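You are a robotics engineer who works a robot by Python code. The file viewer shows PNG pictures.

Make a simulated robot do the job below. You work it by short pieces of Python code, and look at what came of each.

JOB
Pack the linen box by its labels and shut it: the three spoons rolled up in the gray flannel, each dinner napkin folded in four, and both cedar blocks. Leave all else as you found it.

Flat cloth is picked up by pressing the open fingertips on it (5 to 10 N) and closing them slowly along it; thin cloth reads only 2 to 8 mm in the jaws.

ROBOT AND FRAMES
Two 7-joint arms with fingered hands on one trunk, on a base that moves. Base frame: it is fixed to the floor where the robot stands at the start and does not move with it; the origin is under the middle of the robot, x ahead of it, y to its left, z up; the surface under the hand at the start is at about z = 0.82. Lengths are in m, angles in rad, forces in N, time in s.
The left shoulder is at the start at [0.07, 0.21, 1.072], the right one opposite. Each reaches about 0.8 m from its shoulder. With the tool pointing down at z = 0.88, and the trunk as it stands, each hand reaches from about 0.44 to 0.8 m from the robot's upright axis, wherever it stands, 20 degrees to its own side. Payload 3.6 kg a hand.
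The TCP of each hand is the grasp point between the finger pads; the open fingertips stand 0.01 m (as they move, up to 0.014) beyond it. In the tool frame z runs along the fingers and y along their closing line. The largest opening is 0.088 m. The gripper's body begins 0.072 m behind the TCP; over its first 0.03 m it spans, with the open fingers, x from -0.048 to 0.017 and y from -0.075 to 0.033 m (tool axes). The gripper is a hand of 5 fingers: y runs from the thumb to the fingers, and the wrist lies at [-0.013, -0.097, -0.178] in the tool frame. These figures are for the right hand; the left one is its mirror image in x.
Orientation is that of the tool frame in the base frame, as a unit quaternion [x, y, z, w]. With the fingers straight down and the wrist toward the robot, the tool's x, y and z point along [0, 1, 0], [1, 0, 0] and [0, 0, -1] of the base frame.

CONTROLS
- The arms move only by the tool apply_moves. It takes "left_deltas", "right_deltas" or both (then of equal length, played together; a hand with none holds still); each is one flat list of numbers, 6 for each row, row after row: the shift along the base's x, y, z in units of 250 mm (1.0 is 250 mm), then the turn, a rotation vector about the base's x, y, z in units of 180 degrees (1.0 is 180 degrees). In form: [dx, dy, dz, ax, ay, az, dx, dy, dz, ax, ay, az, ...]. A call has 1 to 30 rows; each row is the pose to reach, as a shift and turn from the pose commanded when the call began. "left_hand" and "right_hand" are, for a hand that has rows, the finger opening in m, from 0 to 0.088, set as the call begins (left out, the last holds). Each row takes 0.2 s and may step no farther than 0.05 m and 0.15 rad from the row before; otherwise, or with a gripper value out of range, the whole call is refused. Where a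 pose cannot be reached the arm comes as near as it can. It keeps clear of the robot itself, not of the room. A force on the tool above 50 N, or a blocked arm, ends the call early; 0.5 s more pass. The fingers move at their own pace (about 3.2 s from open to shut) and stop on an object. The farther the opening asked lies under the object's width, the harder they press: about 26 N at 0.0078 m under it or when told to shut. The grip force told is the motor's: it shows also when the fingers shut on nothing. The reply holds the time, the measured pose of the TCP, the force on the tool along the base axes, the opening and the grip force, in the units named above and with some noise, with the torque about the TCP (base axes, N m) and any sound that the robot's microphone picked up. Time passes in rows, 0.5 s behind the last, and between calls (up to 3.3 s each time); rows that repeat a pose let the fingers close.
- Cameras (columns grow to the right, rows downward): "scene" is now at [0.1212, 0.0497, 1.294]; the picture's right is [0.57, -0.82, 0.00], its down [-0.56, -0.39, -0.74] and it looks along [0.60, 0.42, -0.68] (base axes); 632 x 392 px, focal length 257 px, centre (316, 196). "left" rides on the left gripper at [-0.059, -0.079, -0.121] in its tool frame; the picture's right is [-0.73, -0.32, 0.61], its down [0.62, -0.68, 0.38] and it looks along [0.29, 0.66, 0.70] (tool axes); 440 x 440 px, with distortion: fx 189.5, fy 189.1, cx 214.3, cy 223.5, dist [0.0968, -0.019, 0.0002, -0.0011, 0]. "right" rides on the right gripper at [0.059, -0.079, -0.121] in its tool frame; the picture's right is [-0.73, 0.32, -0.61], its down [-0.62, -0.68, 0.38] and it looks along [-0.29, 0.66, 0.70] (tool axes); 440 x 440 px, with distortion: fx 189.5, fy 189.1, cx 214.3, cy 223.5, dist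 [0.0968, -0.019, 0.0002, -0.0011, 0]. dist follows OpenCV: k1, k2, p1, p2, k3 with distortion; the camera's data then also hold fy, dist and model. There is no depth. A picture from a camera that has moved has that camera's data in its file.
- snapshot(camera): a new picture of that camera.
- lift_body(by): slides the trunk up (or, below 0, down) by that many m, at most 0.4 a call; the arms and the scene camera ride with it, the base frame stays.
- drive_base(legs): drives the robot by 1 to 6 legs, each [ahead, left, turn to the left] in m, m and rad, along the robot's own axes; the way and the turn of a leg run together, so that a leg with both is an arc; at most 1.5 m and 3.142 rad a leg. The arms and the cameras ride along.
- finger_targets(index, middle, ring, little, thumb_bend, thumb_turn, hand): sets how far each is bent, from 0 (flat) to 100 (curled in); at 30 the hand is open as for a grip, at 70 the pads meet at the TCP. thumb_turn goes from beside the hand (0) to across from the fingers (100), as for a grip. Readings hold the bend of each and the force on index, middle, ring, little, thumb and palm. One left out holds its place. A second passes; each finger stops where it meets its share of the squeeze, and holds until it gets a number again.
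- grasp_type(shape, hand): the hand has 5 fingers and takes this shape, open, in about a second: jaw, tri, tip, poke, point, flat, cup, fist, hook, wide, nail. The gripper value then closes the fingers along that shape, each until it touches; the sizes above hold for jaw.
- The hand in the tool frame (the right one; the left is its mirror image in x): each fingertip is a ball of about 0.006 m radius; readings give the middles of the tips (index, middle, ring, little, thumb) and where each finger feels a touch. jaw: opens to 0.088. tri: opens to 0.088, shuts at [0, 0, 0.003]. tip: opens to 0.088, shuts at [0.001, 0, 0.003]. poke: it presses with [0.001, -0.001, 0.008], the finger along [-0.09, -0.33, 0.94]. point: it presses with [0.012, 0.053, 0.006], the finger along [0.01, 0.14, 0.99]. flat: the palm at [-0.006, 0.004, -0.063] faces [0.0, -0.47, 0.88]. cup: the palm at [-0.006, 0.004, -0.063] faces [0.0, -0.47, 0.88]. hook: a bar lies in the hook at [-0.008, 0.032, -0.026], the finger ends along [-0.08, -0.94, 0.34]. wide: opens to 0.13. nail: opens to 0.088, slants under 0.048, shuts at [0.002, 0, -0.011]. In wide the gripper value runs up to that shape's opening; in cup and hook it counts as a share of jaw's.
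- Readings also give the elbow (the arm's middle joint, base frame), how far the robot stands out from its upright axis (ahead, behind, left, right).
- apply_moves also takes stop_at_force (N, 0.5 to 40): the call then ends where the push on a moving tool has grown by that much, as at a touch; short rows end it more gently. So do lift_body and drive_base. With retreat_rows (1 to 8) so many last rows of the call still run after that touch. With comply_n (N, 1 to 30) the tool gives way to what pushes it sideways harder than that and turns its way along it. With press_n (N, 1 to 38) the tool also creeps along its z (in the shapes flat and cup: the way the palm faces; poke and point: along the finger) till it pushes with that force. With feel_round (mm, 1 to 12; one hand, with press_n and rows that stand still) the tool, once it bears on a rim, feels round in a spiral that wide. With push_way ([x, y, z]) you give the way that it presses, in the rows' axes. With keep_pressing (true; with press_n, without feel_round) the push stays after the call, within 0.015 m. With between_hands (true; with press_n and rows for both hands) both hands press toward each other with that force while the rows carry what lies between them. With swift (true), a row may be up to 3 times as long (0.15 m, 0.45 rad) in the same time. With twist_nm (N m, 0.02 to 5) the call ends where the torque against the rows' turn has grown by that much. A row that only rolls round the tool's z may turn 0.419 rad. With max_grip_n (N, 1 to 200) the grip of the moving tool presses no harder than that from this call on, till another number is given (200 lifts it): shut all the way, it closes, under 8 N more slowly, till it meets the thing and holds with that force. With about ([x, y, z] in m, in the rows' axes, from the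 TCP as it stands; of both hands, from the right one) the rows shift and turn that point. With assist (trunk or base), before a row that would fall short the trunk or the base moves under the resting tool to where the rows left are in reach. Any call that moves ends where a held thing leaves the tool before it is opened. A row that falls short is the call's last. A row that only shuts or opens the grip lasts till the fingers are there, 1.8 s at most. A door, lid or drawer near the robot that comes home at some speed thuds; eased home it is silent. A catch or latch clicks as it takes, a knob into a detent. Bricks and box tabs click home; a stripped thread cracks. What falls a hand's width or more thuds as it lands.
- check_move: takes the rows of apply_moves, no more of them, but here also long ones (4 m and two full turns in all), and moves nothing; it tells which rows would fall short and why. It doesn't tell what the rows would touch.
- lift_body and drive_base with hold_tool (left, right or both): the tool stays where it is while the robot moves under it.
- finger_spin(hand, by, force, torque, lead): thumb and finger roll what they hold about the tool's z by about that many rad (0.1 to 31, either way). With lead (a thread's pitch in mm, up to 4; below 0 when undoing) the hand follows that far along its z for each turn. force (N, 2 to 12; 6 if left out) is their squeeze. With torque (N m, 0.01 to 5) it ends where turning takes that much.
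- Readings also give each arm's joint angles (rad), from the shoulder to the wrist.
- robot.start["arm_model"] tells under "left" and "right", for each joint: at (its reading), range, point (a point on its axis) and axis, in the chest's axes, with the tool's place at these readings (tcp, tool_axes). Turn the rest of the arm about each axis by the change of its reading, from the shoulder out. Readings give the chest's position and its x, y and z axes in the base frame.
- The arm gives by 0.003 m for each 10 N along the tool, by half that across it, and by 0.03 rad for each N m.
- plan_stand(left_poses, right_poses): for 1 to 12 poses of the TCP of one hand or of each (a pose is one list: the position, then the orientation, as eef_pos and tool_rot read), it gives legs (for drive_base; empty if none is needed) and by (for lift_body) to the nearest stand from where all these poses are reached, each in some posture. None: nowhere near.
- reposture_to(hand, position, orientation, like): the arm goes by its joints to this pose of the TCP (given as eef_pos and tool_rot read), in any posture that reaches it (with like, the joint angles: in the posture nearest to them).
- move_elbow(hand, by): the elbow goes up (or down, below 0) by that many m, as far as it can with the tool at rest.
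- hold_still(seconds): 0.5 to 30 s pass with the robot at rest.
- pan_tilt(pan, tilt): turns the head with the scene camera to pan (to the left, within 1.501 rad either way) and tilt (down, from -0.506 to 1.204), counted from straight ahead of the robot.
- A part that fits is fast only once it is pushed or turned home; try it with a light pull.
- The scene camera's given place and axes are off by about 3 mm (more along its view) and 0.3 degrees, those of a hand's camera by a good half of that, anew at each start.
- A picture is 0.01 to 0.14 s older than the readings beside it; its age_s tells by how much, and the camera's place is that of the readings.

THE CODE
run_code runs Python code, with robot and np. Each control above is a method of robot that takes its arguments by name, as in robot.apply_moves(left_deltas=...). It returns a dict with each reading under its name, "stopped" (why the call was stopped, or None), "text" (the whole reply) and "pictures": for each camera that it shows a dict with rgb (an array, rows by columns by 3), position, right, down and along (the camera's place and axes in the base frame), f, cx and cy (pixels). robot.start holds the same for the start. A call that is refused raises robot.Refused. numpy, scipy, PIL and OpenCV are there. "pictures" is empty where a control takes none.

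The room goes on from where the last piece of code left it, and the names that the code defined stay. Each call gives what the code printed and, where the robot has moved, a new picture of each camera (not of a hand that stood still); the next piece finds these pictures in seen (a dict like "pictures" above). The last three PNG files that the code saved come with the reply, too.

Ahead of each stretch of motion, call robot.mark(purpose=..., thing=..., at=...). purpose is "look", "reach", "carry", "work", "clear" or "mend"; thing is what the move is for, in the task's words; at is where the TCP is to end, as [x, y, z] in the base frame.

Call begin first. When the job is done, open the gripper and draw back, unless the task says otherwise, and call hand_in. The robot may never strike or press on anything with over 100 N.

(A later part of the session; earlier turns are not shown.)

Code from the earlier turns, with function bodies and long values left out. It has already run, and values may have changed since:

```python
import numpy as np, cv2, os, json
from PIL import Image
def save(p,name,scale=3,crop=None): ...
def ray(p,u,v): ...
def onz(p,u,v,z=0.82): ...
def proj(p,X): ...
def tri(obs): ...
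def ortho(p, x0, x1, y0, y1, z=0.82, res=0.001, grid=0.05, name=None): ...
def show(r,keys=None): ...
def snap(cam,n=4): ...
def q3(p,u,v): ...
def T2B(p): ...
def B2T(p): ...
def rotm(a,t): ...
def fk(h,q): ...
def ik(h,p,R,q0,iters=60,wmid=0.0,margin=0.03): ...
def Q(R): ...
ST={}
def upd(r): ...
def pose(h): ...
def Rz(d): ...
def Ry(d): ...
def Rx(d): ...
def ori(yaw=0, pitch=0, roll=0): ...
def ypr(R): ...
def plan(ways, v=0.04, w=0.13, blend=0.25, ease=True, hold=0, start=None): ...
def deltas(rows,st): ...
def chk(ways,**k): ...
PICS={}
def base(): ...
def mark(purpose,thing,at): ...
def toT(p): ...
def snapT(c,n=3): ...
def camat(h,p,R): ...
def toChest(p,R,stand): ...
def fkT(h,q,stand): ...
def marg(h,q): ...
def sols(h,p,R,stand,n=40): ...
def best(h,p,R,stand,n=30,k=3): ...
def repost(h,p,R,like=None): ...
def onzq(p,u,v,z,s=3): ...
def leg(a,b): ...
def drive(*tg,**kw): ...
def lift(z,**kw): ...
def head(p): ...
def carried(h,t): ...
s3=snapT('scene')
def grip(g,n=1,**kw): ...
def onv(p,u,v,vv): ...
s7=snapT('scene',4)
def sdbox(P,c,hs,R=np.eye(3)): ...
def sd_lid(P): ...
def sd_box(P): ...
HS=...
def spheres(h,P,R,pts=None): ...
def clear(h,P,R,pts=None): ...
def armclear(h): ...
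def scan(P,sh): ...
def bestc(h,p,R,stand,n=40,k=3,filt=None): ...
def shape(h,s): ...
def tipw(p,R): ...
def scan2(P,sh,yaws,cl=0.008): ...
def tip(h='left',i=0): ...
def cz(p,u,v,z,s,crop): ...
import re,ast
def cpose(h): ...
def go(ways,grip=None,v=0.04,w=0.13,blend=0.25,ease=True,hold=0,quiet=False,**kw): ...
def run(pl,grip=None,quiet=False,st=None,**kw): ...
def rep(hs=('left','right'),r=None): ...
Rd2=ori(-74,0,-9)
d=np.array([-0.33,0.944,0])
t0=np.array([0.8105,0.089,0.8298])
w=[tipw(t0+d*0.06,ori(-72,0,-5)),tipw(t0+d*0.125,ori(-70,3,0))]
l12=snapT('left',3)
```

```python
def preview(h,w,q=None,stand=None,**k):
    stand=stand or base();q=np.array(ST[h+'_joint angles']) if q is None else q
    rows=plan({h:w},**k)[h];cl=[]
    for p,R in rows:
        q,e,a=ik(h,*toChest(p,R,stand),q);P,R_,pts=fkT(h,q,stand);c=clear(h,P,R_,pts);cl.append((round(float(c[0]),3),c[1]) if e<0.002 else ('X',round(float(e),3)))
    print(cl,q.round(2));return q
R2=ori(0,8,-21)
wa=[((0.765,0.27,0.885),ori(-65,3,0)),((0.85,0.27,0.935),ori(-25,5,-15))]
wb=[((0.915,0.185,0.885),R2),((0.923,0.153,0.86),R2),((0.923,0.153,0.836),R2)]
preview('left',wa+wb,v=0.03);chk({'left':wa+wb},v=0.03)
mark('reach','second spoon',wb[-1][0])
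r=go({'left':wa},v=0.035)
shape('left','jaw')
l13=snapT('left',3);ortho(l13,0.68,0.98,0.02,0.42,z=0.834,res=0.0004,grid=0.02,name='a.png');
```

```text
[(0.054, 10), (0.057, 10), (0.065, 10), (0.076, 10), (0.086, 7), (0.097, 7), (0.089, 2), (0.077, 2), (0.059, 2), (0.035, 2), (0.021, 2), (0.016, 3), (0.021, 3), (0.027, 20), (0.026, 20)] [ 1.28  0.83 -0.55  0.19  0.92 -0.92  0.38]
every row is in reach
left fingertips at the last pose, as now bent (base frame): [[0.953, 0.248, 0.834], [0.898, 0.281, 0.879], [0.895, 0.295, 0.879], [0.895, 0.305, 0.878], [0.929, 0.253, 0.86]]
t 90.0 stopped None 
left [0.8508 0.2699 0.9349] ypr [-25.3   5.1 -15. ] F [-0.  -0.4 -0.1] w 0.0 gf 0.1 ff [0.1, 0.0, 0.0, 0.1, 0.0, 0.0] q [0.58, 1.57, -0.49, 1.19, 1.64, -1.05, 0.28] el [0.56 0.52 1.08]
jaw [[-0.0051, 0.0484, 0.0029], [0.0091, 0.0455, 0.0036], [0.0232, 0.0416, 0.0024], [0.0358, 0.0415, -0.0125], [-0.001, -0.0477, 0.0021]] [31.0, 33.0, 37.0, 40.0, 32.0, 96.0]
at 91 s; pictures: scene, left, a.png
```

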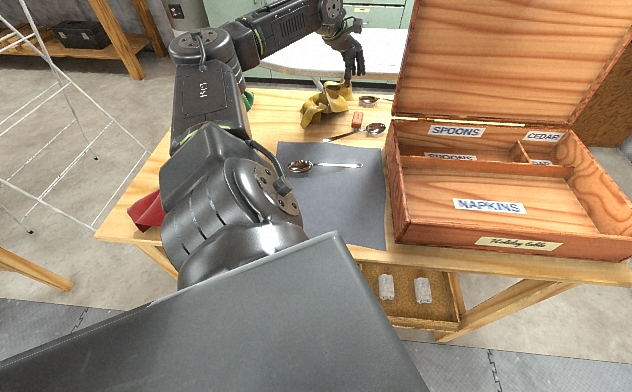

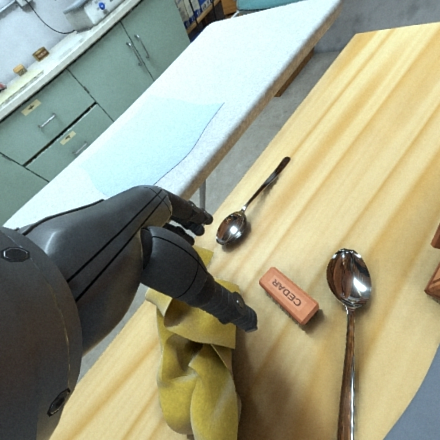

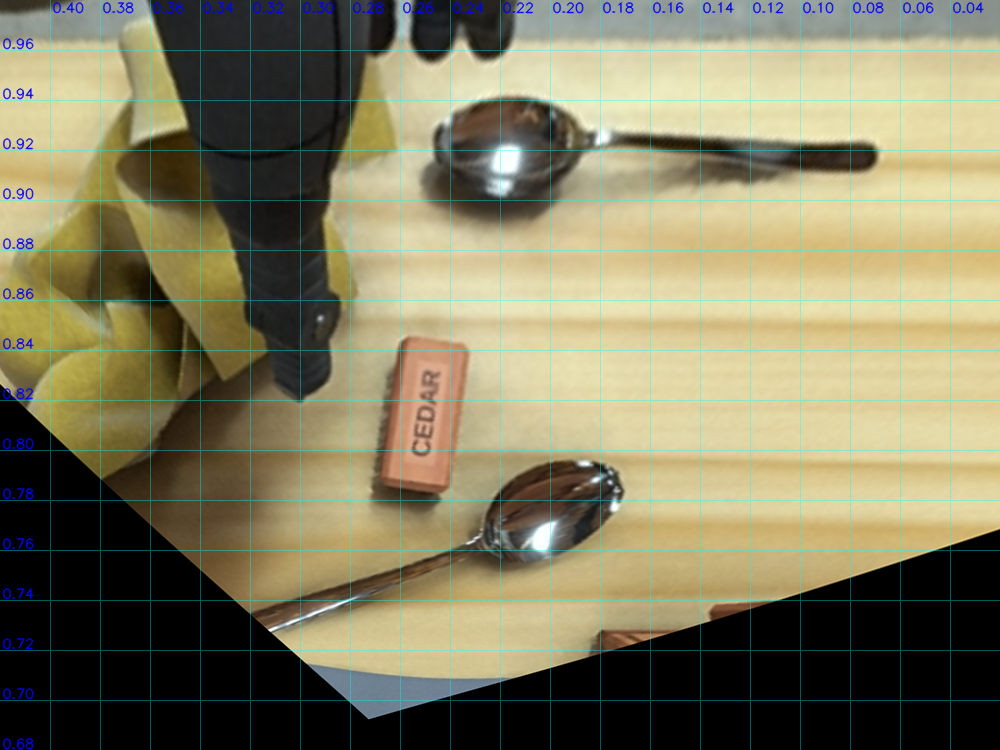

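```python
R2=ori(0,8,-19)
wb=[((0.912,0.205,0.885),ori(-3,8,-21)),((0.923,0.165,0.858),ori(0,8,-21)),((0.923,0.156,0.8345),R2)]
preview('left',wb,v=[0.02,0.015,0.01]);t=chk({'left':wb},v=0.02)
if 'every row' in t:
    r=go({'left':wb},v=[0.02,0.015,0.01],grip={'left':0.036});print(armclear('left'))
    l13=snapT('left',2);save(l13,'a.png',5,(110,120,370,370))
```

```text
[(0.073, 2), (0.057, 2), (0.042, 2), (0.033, 2), (0.032, 2), (0.03, 3), (0.025, 3), (0.025, 3), (0.028, 3), (0.031, 3), (0.026, 20), (0.023, 20)] [ 1.29  0.83 -0.6   0.19  0.92 -0.93  0.39]
every row is in reach
left fingertips at the last pose, as now bent (base frame): [[0.947, 0.257, 0.827], [0.944, 0.27, 0.822], [0.939, 0.284, 0.82], [0.937, 0.301, 0.83], [0.853, 0.254, 0.839]]
t 93.8 stopped None 
left [0.9221 0.1567 0.8377] ypr [  0.2   7.8 -18.9] F [1.9 0.1 5.3] w 0.0359 gf 0.2 ff [0.0, 0.0, 5.2, 0.0, 0.0, 0.1] q [1.25, 0.85, -0.59, 0.27, 0.92, -0.95, 0.43] el [0.57 0.32 1.04]
(np.float64(0.02570498319972972), 20)
at 94 s; pictures: scene, left, a.png
```

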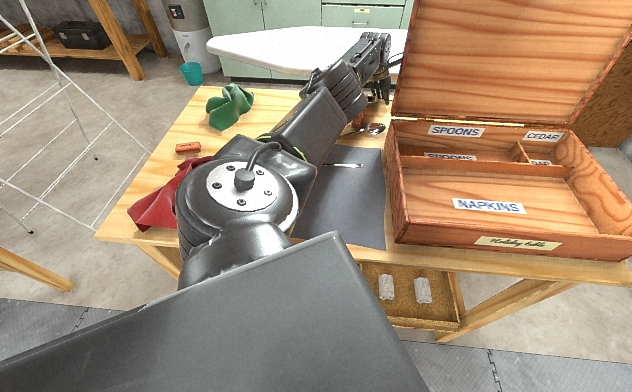

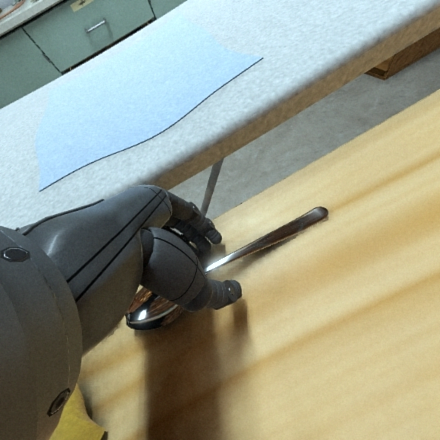

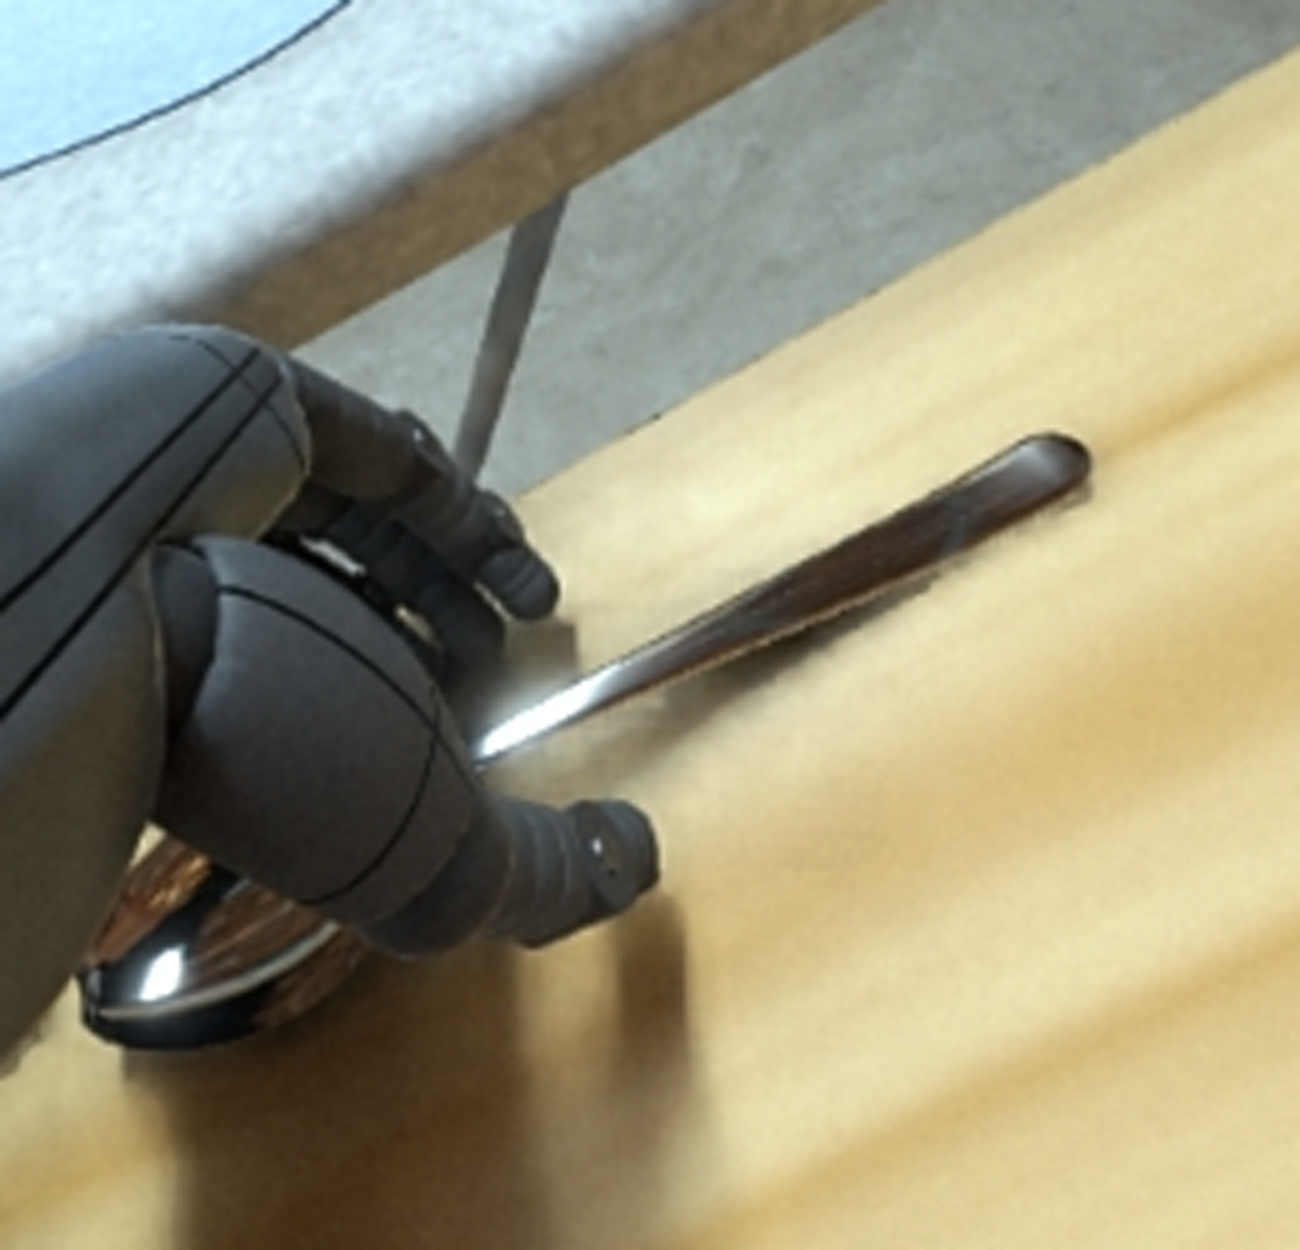

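```python
r=go({'left':[((0.9225,0.156,0.8355),ori(0,7,-17))]},hold=4,grip={'left':0.0},max_grip_n=14);print(ST['left_fingertips'])
l13=snapT('left',2);save(l13,'a.png',5,(110,120,370,370))
```

```text
t 95.5 stopped None 
left [0.9227 0.1558 0.8352] ypr [  0.    7.2 -17.2] F [ 0.  -0.7 -0.4] w 0.0031 gf 13.8 ff [0.0, 0.1, 0.0, 0.0, 0.1, 0.0] q [1.23, 0.86, -0.61, 0.31, 0.89, -0.96, 0.47] el [0.57 0.32 1.03]
[[-0.0056, 0.0084, 0.0018], [0.0093, 0.004, 0.0016], [0.0231, 0.0035, 0.0008], [0.0359, 0.0054, -0.0095], [-0.0011, -0.0026, 0.0012]]
at 96 s; pictures: scene, left, a.png
```

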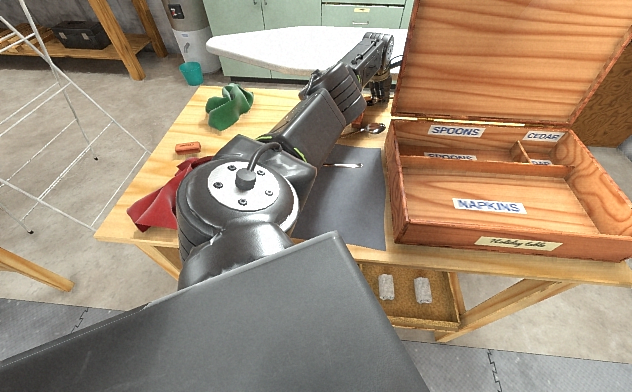

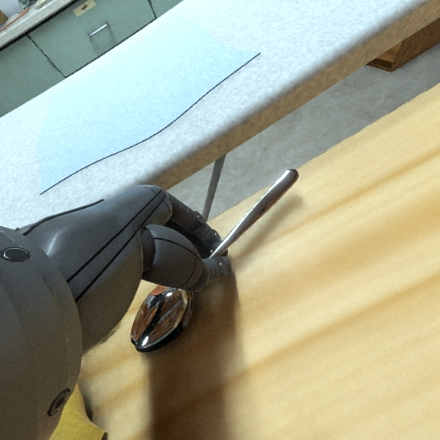

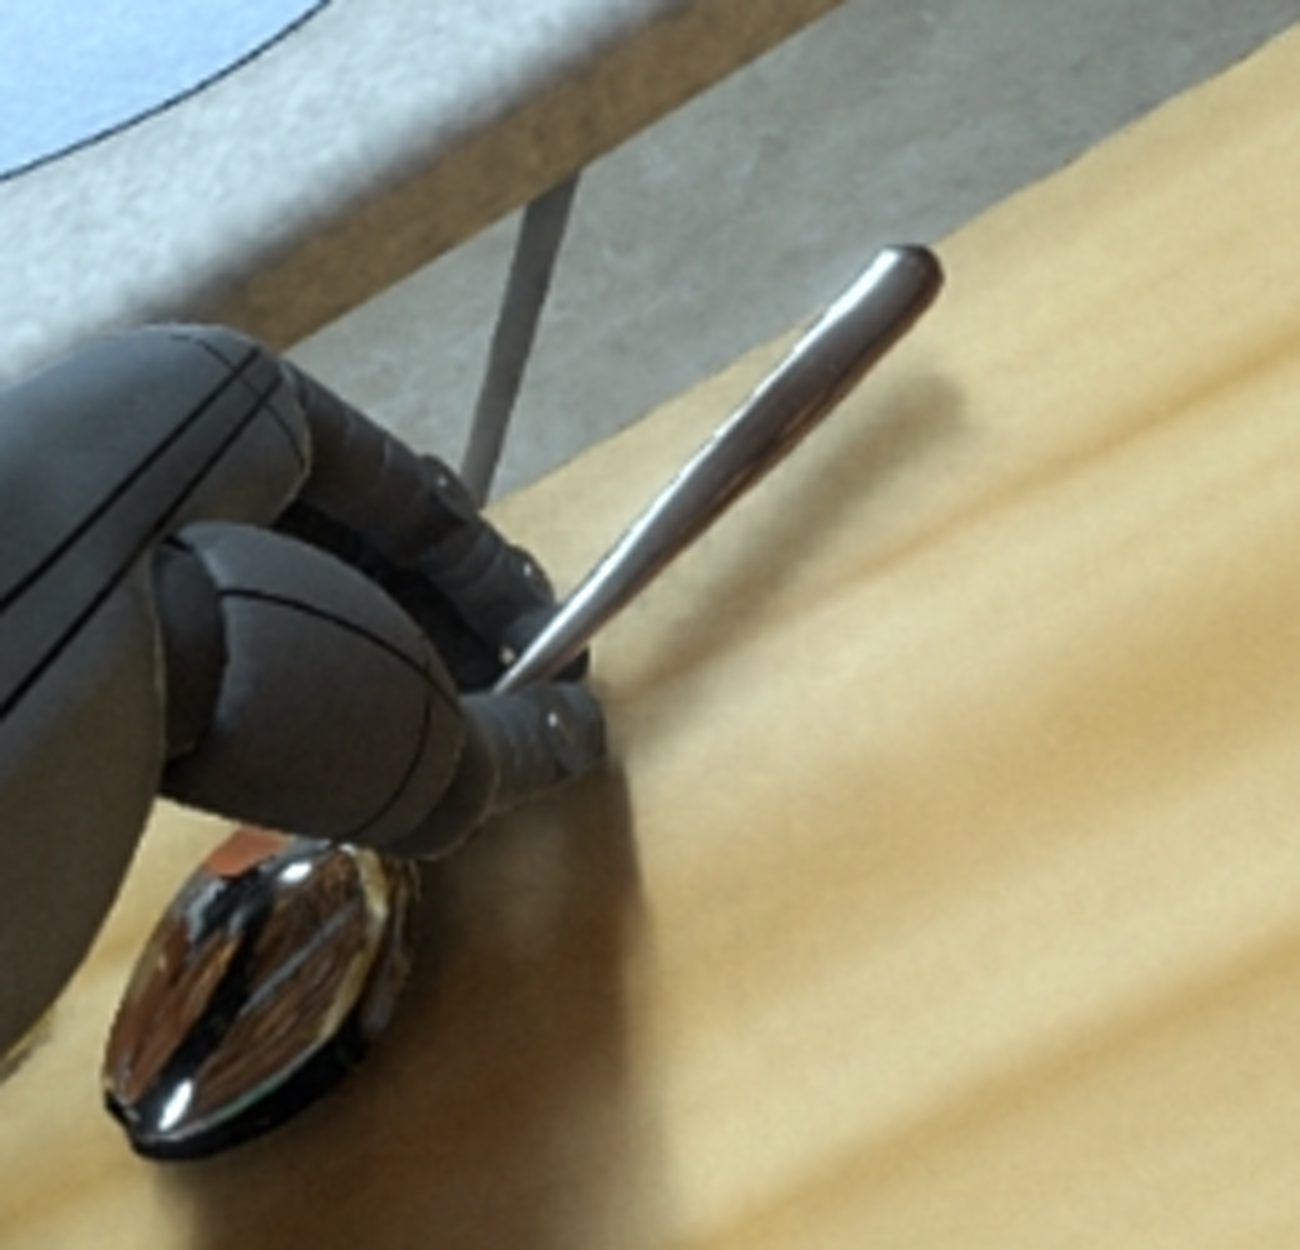

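```python
w=[((0.92,0.168,0.862),ori(0,10,-13))]
preview('left',w,v=0.008)
mark('carry','second spoon',[0.612,0.33,0.85])
r=go({'left':w},v=0.007);print(ST['left_fingertips'],armclear('left'))
l13=snapT('left',2);save(l13,'a.png',5,(110,120,370,370))
```

```text
[(0.017, 20), (0.017, 20), (0.016, 20), ('X', 0.002), ('X', 0.002)] [ 1.38  0.83 -0.66  0.19  0.82 -1.06  0.4 ]
t 97.2 stopped None ['left hand out of reach, approached as far as the arm can: row 6 (row 6: the arm is stretched; short by 0.003 m and 0.0 rad)']
left [0.9183 0.1666 0.8598] ypr [  0.2   9.7 -12.8] F [ 0.7 -1.1 -0.8] w 0.0013 gf 14.1 ff [0.2, 0.0, 0.0, 0.0, 0.1, 0.0] q [1.36, 0.83, -0.59, 0.21, 0.77, -1.06, 0.41] el [0.57 0.31 1.06]
[[-0.0047, 0.0084, 0.0032], [0.0078, 0.0026, 0.0022], [0.0231, 0.0035, 0.0008], [0.0362, 0.0037, -0.0113], [-0.0004, 0.0018, -0.0001]] (np.float64(0.015856437356118164), 20)
at 97 s; pictures: scene, left, a.png
```

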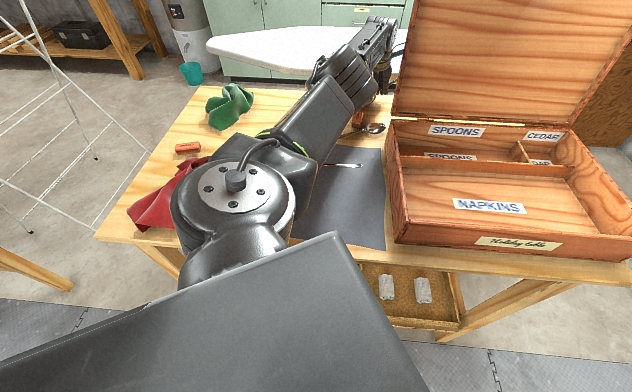

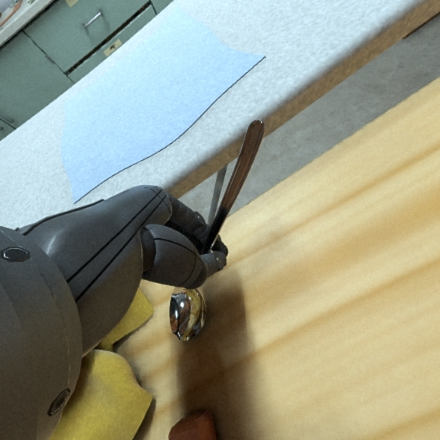

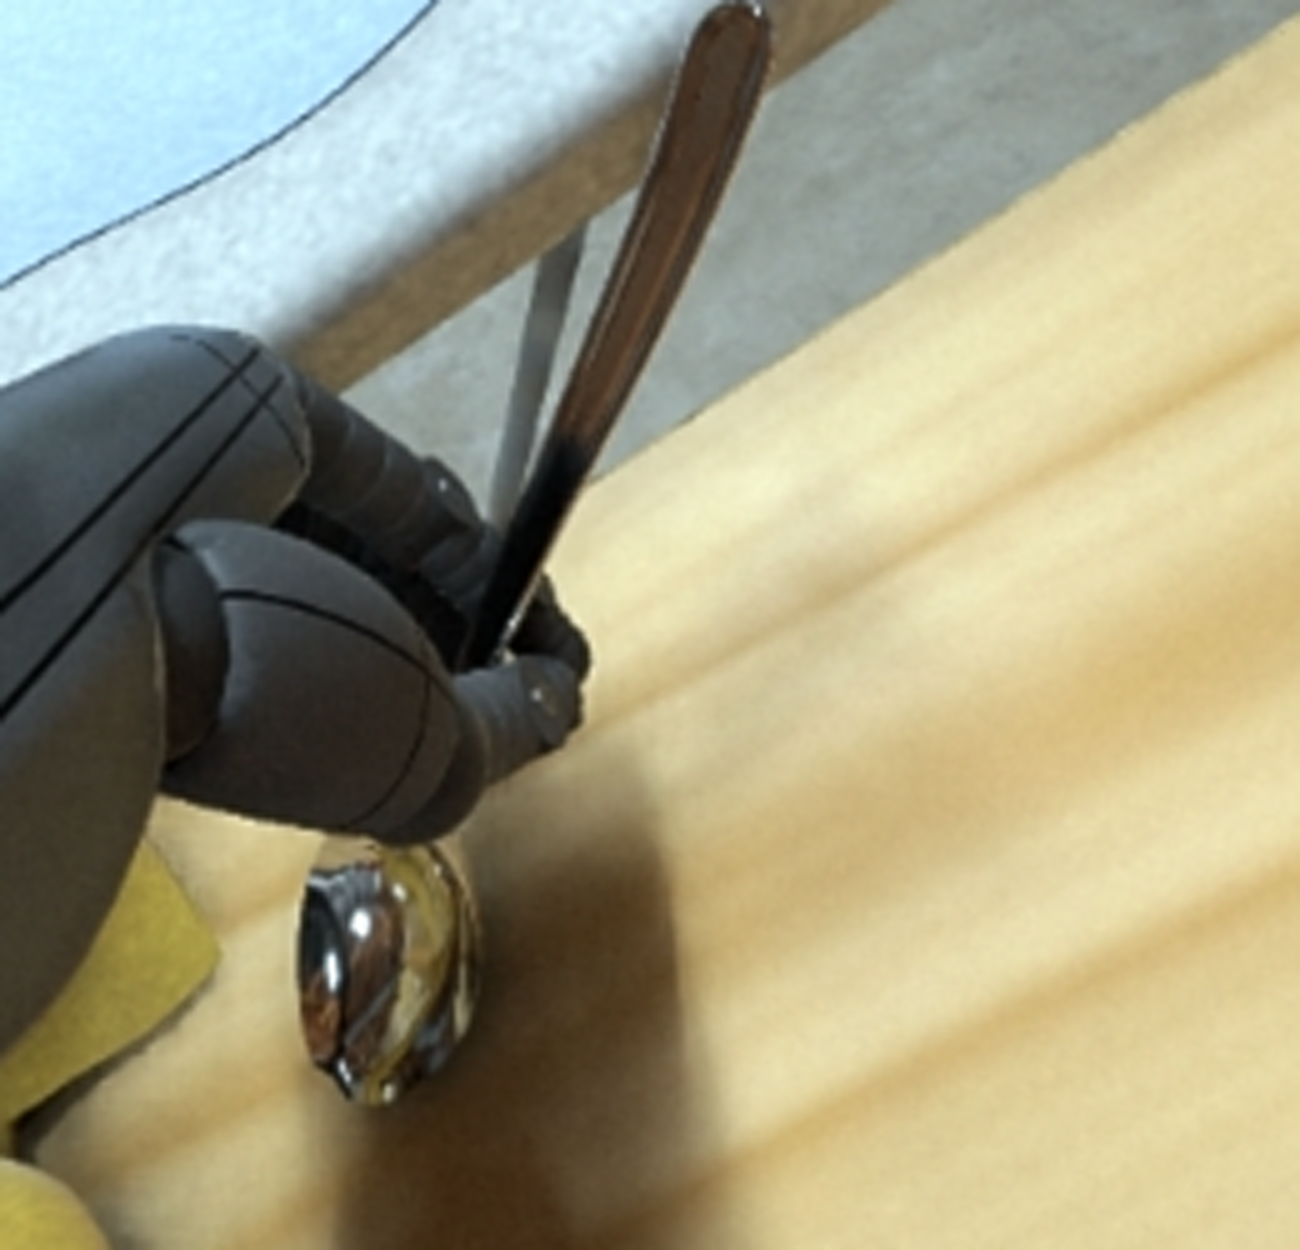

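```python
mark('mend','second spoon',[0.921,0.214,0.836])
r=go({'left':[((0.9225,0.162,0.838),ori(0,6,-14))]},v=0.008)
r=grip({'left':0.058},n=6)
w=[((0.921,0.185,0.856),ori(0,3,-12)),((0.921,0.214,0.858),ori(0,2,-7))]
preview('left',w,v=0.015)
r=go({'left':w},v=0.015)
l13=snapT('left',3);ortho(l13,0.84,0.98,0.03,0.30,z=0.837,res=0.00025,grid=0.01,name='a.png');print(ST['left_fingertips'],armclear('left'))
```

```text
t 98.6 stopped None 
left [0.9221 0.1625 0.838 ] ypr [ -0.   6. -14.] F [ 0.2 -0.5  0.2] w 0.0002 gf 6.2 ff [0.0, 0.1, 0.1, 0.2, 0.0, 0.0] q [1.18, 0.91, -0.66, 0.45, 0.87, -1.01, 0.56] el [0.57 0.34 1.02]
t 100.8 stopped None 
left [0.9221 0.1624 0.8381] ypr [ -0.    6.  -14.1] F [ 0.3 -0.3  0.5] w 0.0575 gf 0.0 ff [0.1, 0.1, 0.1, 0.0, 0.0, 0.0] q [1.18, 0.91, -0.66, 0.45, 0.87, -1.01, 0.56] el [0.57 0.34 1.02]
[(0.02, 20), (0.019, 3), (0.015, 3), (0.014, 3), (0.013, 3)] [ 1.03  1.09 -0.68  0.79  0.84 -1.12  0.71]
t 102.5 stopped None 
left [0.9206 0.2142 0.8582] ypr [-0.4  2.2 -6.9] F [ 0.2 -0.2 -0.2] w 0.0575 gf 0.2 ff [0.0, 0.1, 0.0, 0.1, 0.1, 0.1] q [1.0, 1.1, -0.66, 0.81, 0.84, -1.11, 0.71] el [0.58 0.4  1.02]
[[-0.006, 0.0355, 0.003], [0.0081, 0.0353, 0.0032], [0.0232, 0.0348, 0.0005], [0.0348, 0.0341, -0.0104], [0.0001, -0.0352, 0.003]] (np.float64(0.012321379881365134), 3)
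at 103 s; pictures: scene, left, a.png
```

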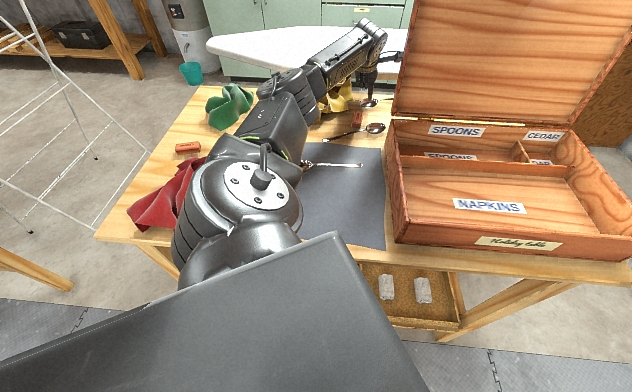

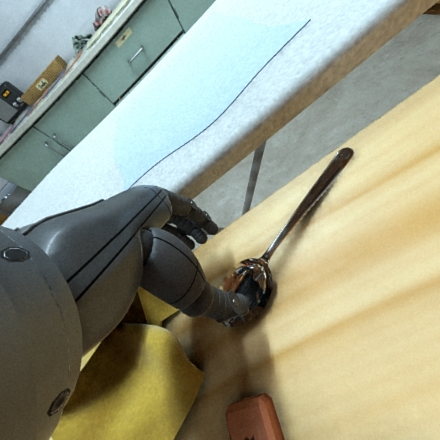

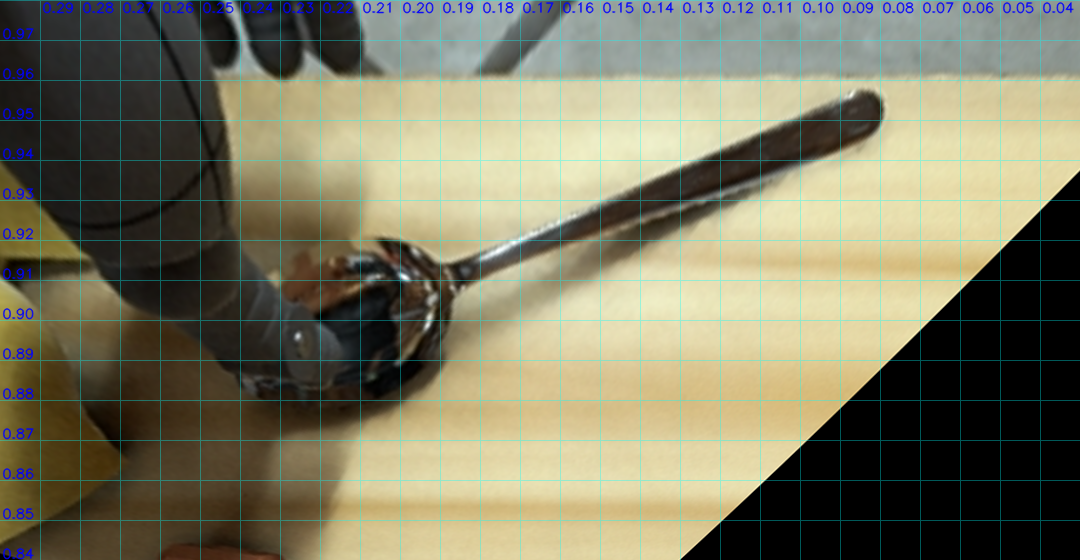

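```python
q0=np.array(ST['left_joint angles'])
for yw,pt,ro in [(0,2,-10),(0,2,-14),(8,3,-14),(8,6,-14),(12,6,-16),(0,5,-10),(5,5,-12),(-5,2,-10)]:
    P=np.array([0.899,0.212,0.836]);R=ori(yw,pt,ro);q,e,a=ik('left',*toChest(P,R,base()),q0);P_,R_,pts=fkT('left',q,base());print(yw,pt,ro,round(e,4),clear('left',P_,R_,pts))
```

```text
0 2 -10 0.0001 (np.float64(-0.0013832478603041723), 3)
0 2 -14 0.0 (np.float64(0.005984288534919512), 3)
8 3 -14 0.0001 (np.float64(0.0031564852299308284), 3)
8 6 -14 0.0 (np.float64(0.01048542899368186), 3)
12 6 -16 0.0 (np.float64(0.0112560291935264), 3)
0 5 -10 0.0 (np.float64(0.005568598259208139), 3)
5 5 -12 0.0 (np.float64(0.006982241725511745), 3)
-5 2 -10 0.0001 (np.float64(0.0027663364796393607), 3)
at 103 s; pictures: none, as the robot has not moved
```

```python
s14=snapT('scene',4)
def overlay(pic,h,P,R,crop,s):
    im=cv2.resize(np.ascontiguousarray(pic['rgb'][crop[1]:crop[3],crop[0]:crop[2]]),None,fx=s,fy=s,interpolation=cv2.INTER_CUBIC)
    C,rad=spheres(h,np.array(P),R)
    for c,r_ in list(zip(C,rad))[:5]:
        uv=proj(pic,c)[0];dep=(c-pic['position'])@pic['along']
        cv2.circle(im,(int((uv[0]-crop[0]+.5)*s),int((uv[1]-crop[1]+.5)*s)),int(r_/dep*pic['f']*s),(255,0,0),1)
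    return im
a=overlay(s7,'left',[0.7848,0.5452,0.8325],ori(-88.2,0.2,8),(215,45,315,145),7)
b=overlay(s14,'left',*pose('left'),(330,10,430,110),7)
c=overlay(s3,'left',[0.6012,0.3063,1.2125],ori(-60.8,0.1,0),(305,10,405,110),7)
Image.fromarray(np.hstack([a,b,c])).save('a.png')
```

```text
at 103 s; pictures: none, as the robot has not moved
```

View /workdir/runs/start0/a.png

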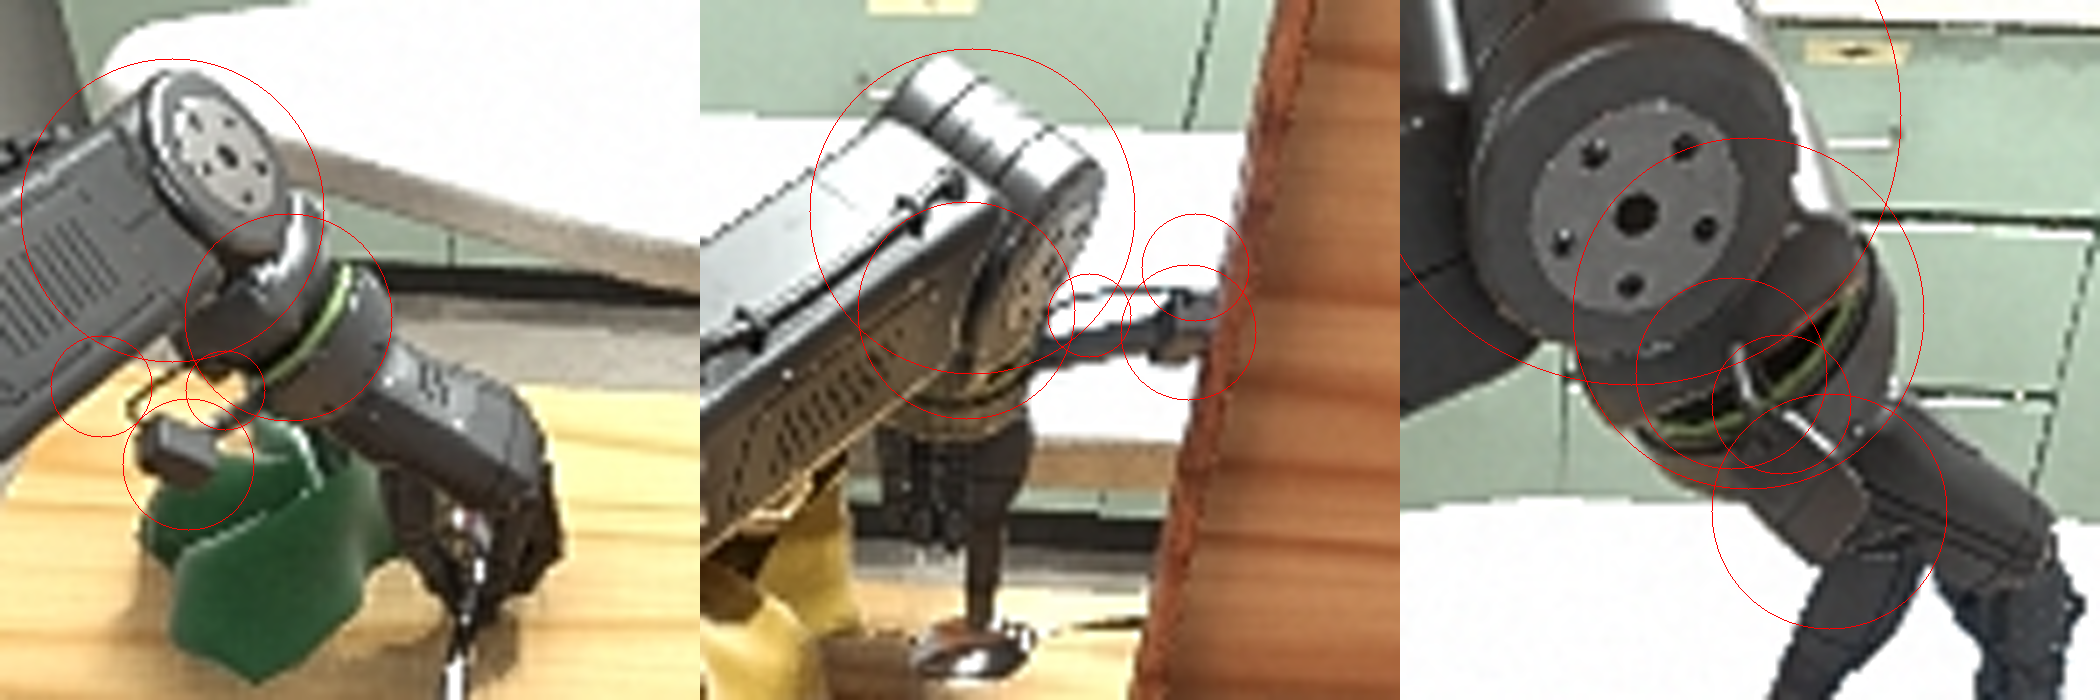

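```python
HS[3]=[-0.06,-0.102,-0.146,0.012]
R2=ori(10,4,-12)
w=[((0.90,0.212,0.852),R2),((0.8995,0.211,0.8365),R2)]
preview('left',w,v=0.01)
r=go({'left':w},v=0.01,grip={'left':0.062})
r=grip({'left':0.0},n=4,max_grip_n=10);print(ST['left_fingertips'],armclear('left'))
l13=snapT('left',2);save(l13,'a.png',5,(110,120,370,370))
```

```text
[(0.03, 0), (0.025, 0), (0.023, 0), (0.022, 0), (0.022, 0)] [ 0.86  1.15 -0.64  0.98  0.84 -1.14  1.05]
t 103.9 stopped None 
left [0.8994 0.2111 0.8363] ypr [ 10.3   3.5 -12.2] F [ 0.5 -0.5  0.1] w 0.0616 gf 0.0 ff [0.1, 0.0, 0.0, 0.0, 0.0, 0.1] q [0.83, 1.16, -0.64, 1.0, 0.83, -1.13, 1.07] el [0.57 0.43 1.01]
t 108.3 stopped None 
left [0.8992 0.2111 0.8366] ypr [ 10.2   3.7 -12. ] F [ 0.5 -0.7  0.8] w 0.0 gf 7.1 ff [4.6, 1.7, 0.0, 0.0, 6.9, 0.0] q [0.84, 1.16, -0.64, 1.0, 0.83, -1.13, 1.07] el [0.57 0.43 1.01]
[[-0.0064, 0.0044, 0.0044], [0.0086, 0.0007, 0.0033], [0.0226, -0.0013, 0.0002], [0.0349, 0.0003, -0.0103], [-0.0012, -0.0067, 0.0016]] (np.float64(0.022393724702420827), 0)
at 108 s; pictures: scene, left, a.png
```

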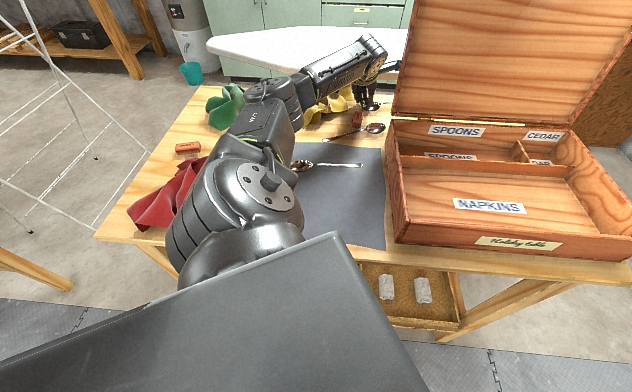

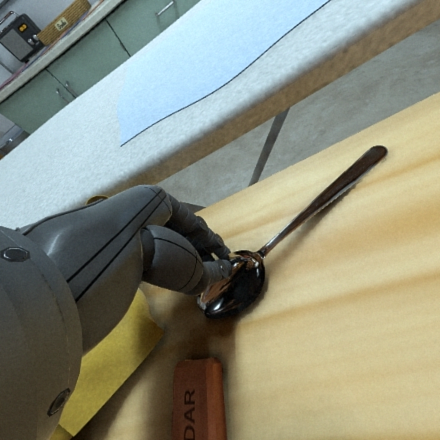

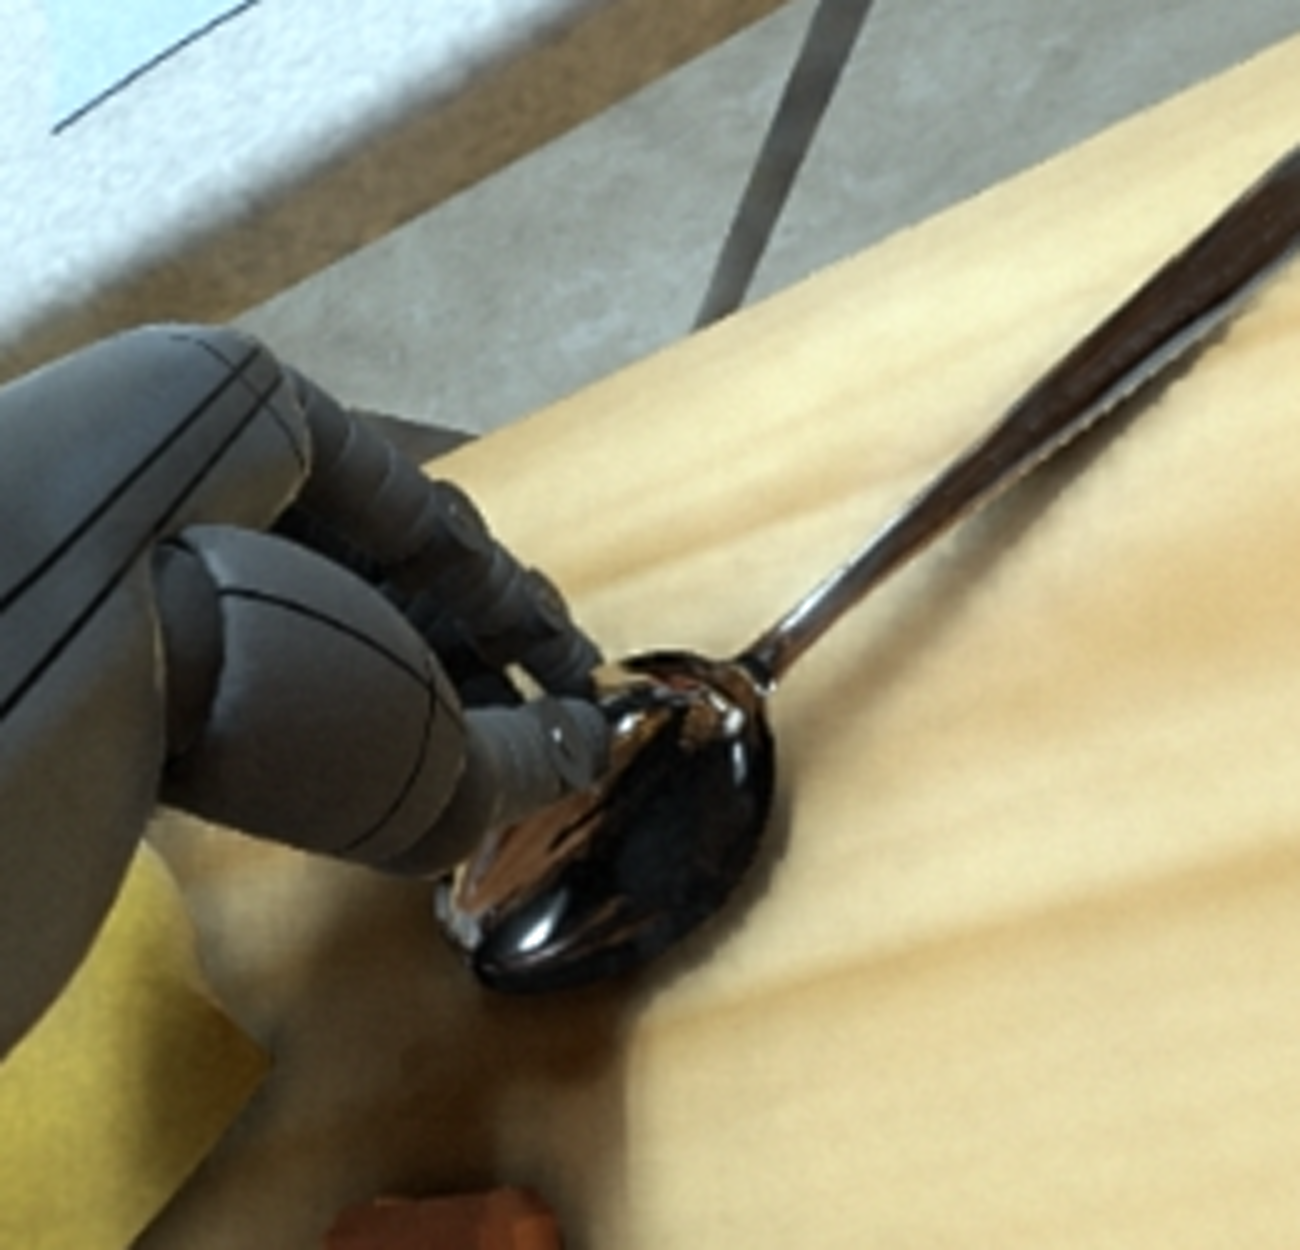

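```python
mark('carry','second spoon',[0.612,0.39,0.85])
w=[((0.897,0.214,0.87),ori(8,4,-12))]
r=go({'left':w},v=0.008,max_grip_n=14);print(ST['left_fingertips'],armclear('left'))
l13=snapT('left',2);save(l13,'a.png',4,(110,110,420,370))
```

```text
t 109.9 stopped None 
left [0.8977 0.2141 0.8693] ypr [  8.3   4.4 -11.8] F [ 0.7 -0.5 -1.1] w 0.0 gf 9.9 ff [5.1, 3.0, 0.0, 0.1, 7.4, 0.0] q [0.88, 1.19, -0.61, 1.02, 0.87, -1.2, 0.99] el [0.57 0.43 1.02]
[[-0.005, 0.0037, 0.0034], [0.0096, 0.0014, 0.0025], [0.0226, -0.0013, 0.0002], [0.0349, 0.0003, -0.0103], [0.0, -0.0064, 0.0022]] (np.float64(0.014942044466383229), 3)
at 110 s; pictures: scene, left, a.png
```

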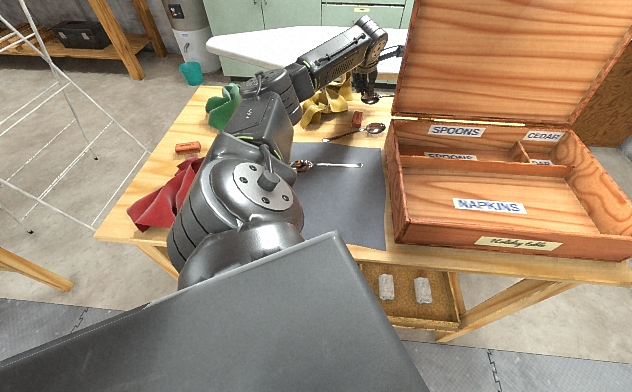

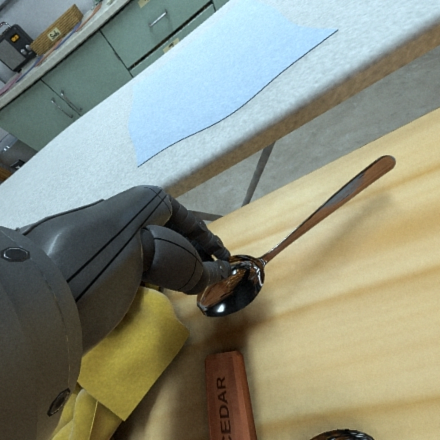

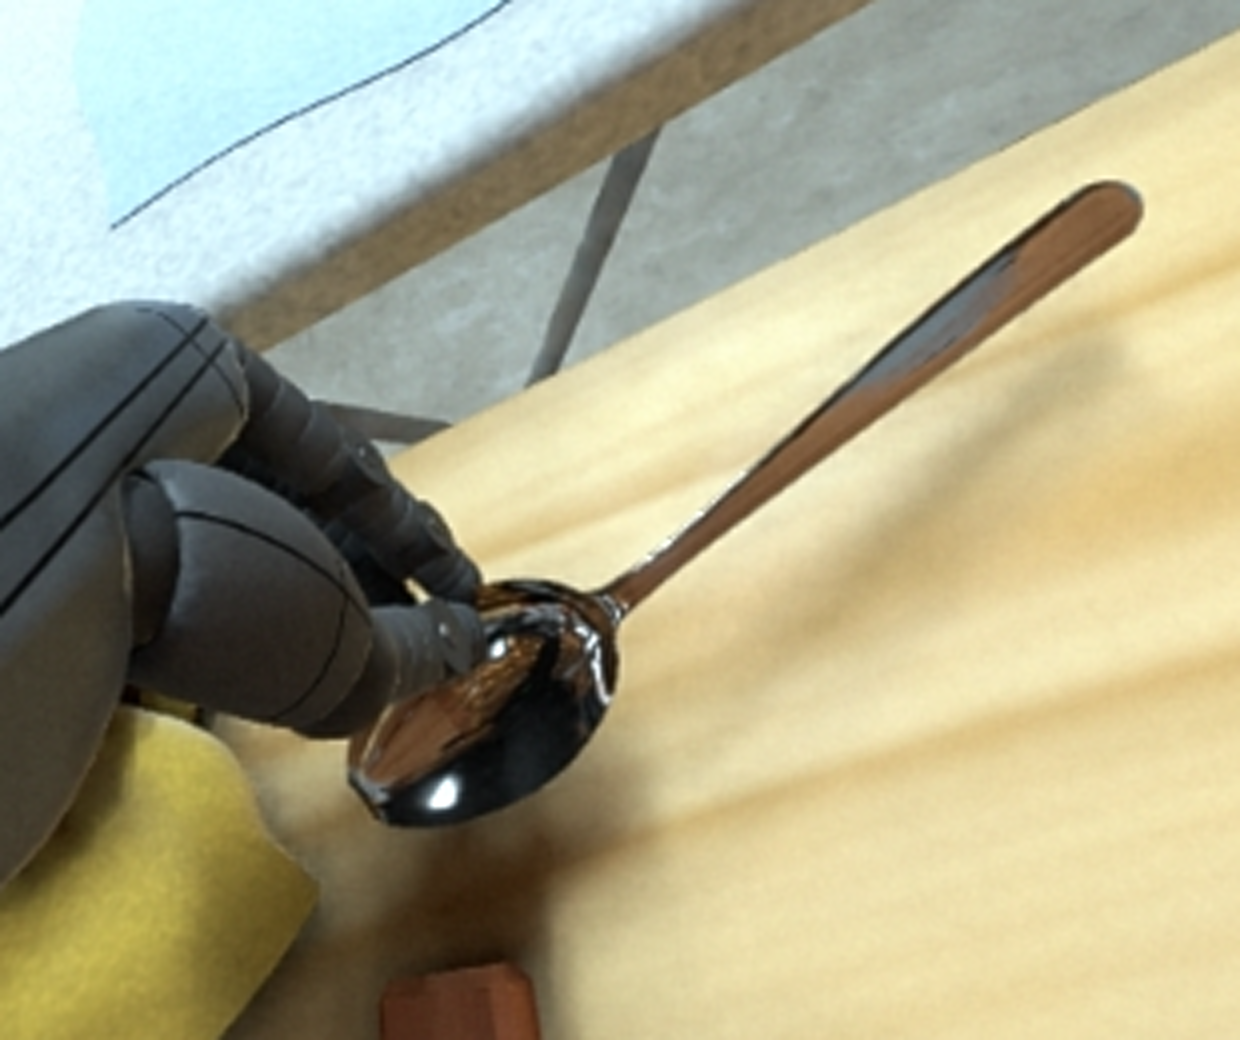

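```python
w=[((0.89,0.25,0.915),ori(4,4,-12)),((0.85,0.345,0.935),ori(-4,0,-10)),((0.77,0.39,0.925),ori(-8,0,-10))]
preview('left',w,v=0.03);t=chk({'left':w},v=0.03)
if 'every row' in t:
    r=go({'left':w},v=0.03)
    r=lift(1.21,hold_tool='left')
    s15=snapT('scene',2);save(s15,'a.png',6,(240,70,460,250))
```

```text
[(0.012, 3), (0.013, 2), (0.027, 2), (0.051, 2), (0.078, 2), (0.104, 2), (0.127, 2), (0.148, 2), (0.172, 2), (0.184, 2)] [ 0.67  2.2  -1.15  1.84  1.55 -0.53  0.94]
every row is in reach
left fingertips at the last pose, as now bent (base frame): [[0.724, 0.469, 0.923], [0.722, 0.484, 0.921], [0.721, 0.497, 0.921], [0.722, 0.511, 0.929], [0.714, 0.474, 0.924]]
t 113.2 stopped None 
left [0.7706 0.3897 0.9252] ypr [ -8.5  -0.3 -10.4] F [ 0.7  0.1 -0.6] w 0.0 gf 9.9 ff [5.2, 3.3, 0.1, 0.0, 7.9, 0.0] q [0.73, 2.19, -1.18, 1.85, 1.52, -0.54, 0.94] el [0.46 0.61 1.2 ]
t 115.7 stopped None 
left [0.7707 0.3897 0.9249] ypr [ -8.5  -0.3 -10.4] F [ 0.4 -0.4 -0.8] w 0.0 gf 10.2 ff [5.1, 3.1, 0.1, 0.1, 7.9, 0.0] q [0.81, 1.97, -1.5, 1.78, 0.96, -0.37, 1.4] el [0.5  0.6  1.27]
right [ 0.0888 -0.1497  0.9595] ypr [-15.4  20.3  -0. ] F [-0.1 -0.2 -1.3] w 0.0878 gf 0.1 ff [0.1, 0.0, 0.0, 0.0, 0.0, 0.0] q [1.78, 1.04, -1.99, 2.0, 1.51, -1.02, 0.18] el [-0.22 -0.09  1.23]
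base [  0.062   0.349 -60.415   1.211]
at 116 s; pictures: scene, right, left, a.png
```

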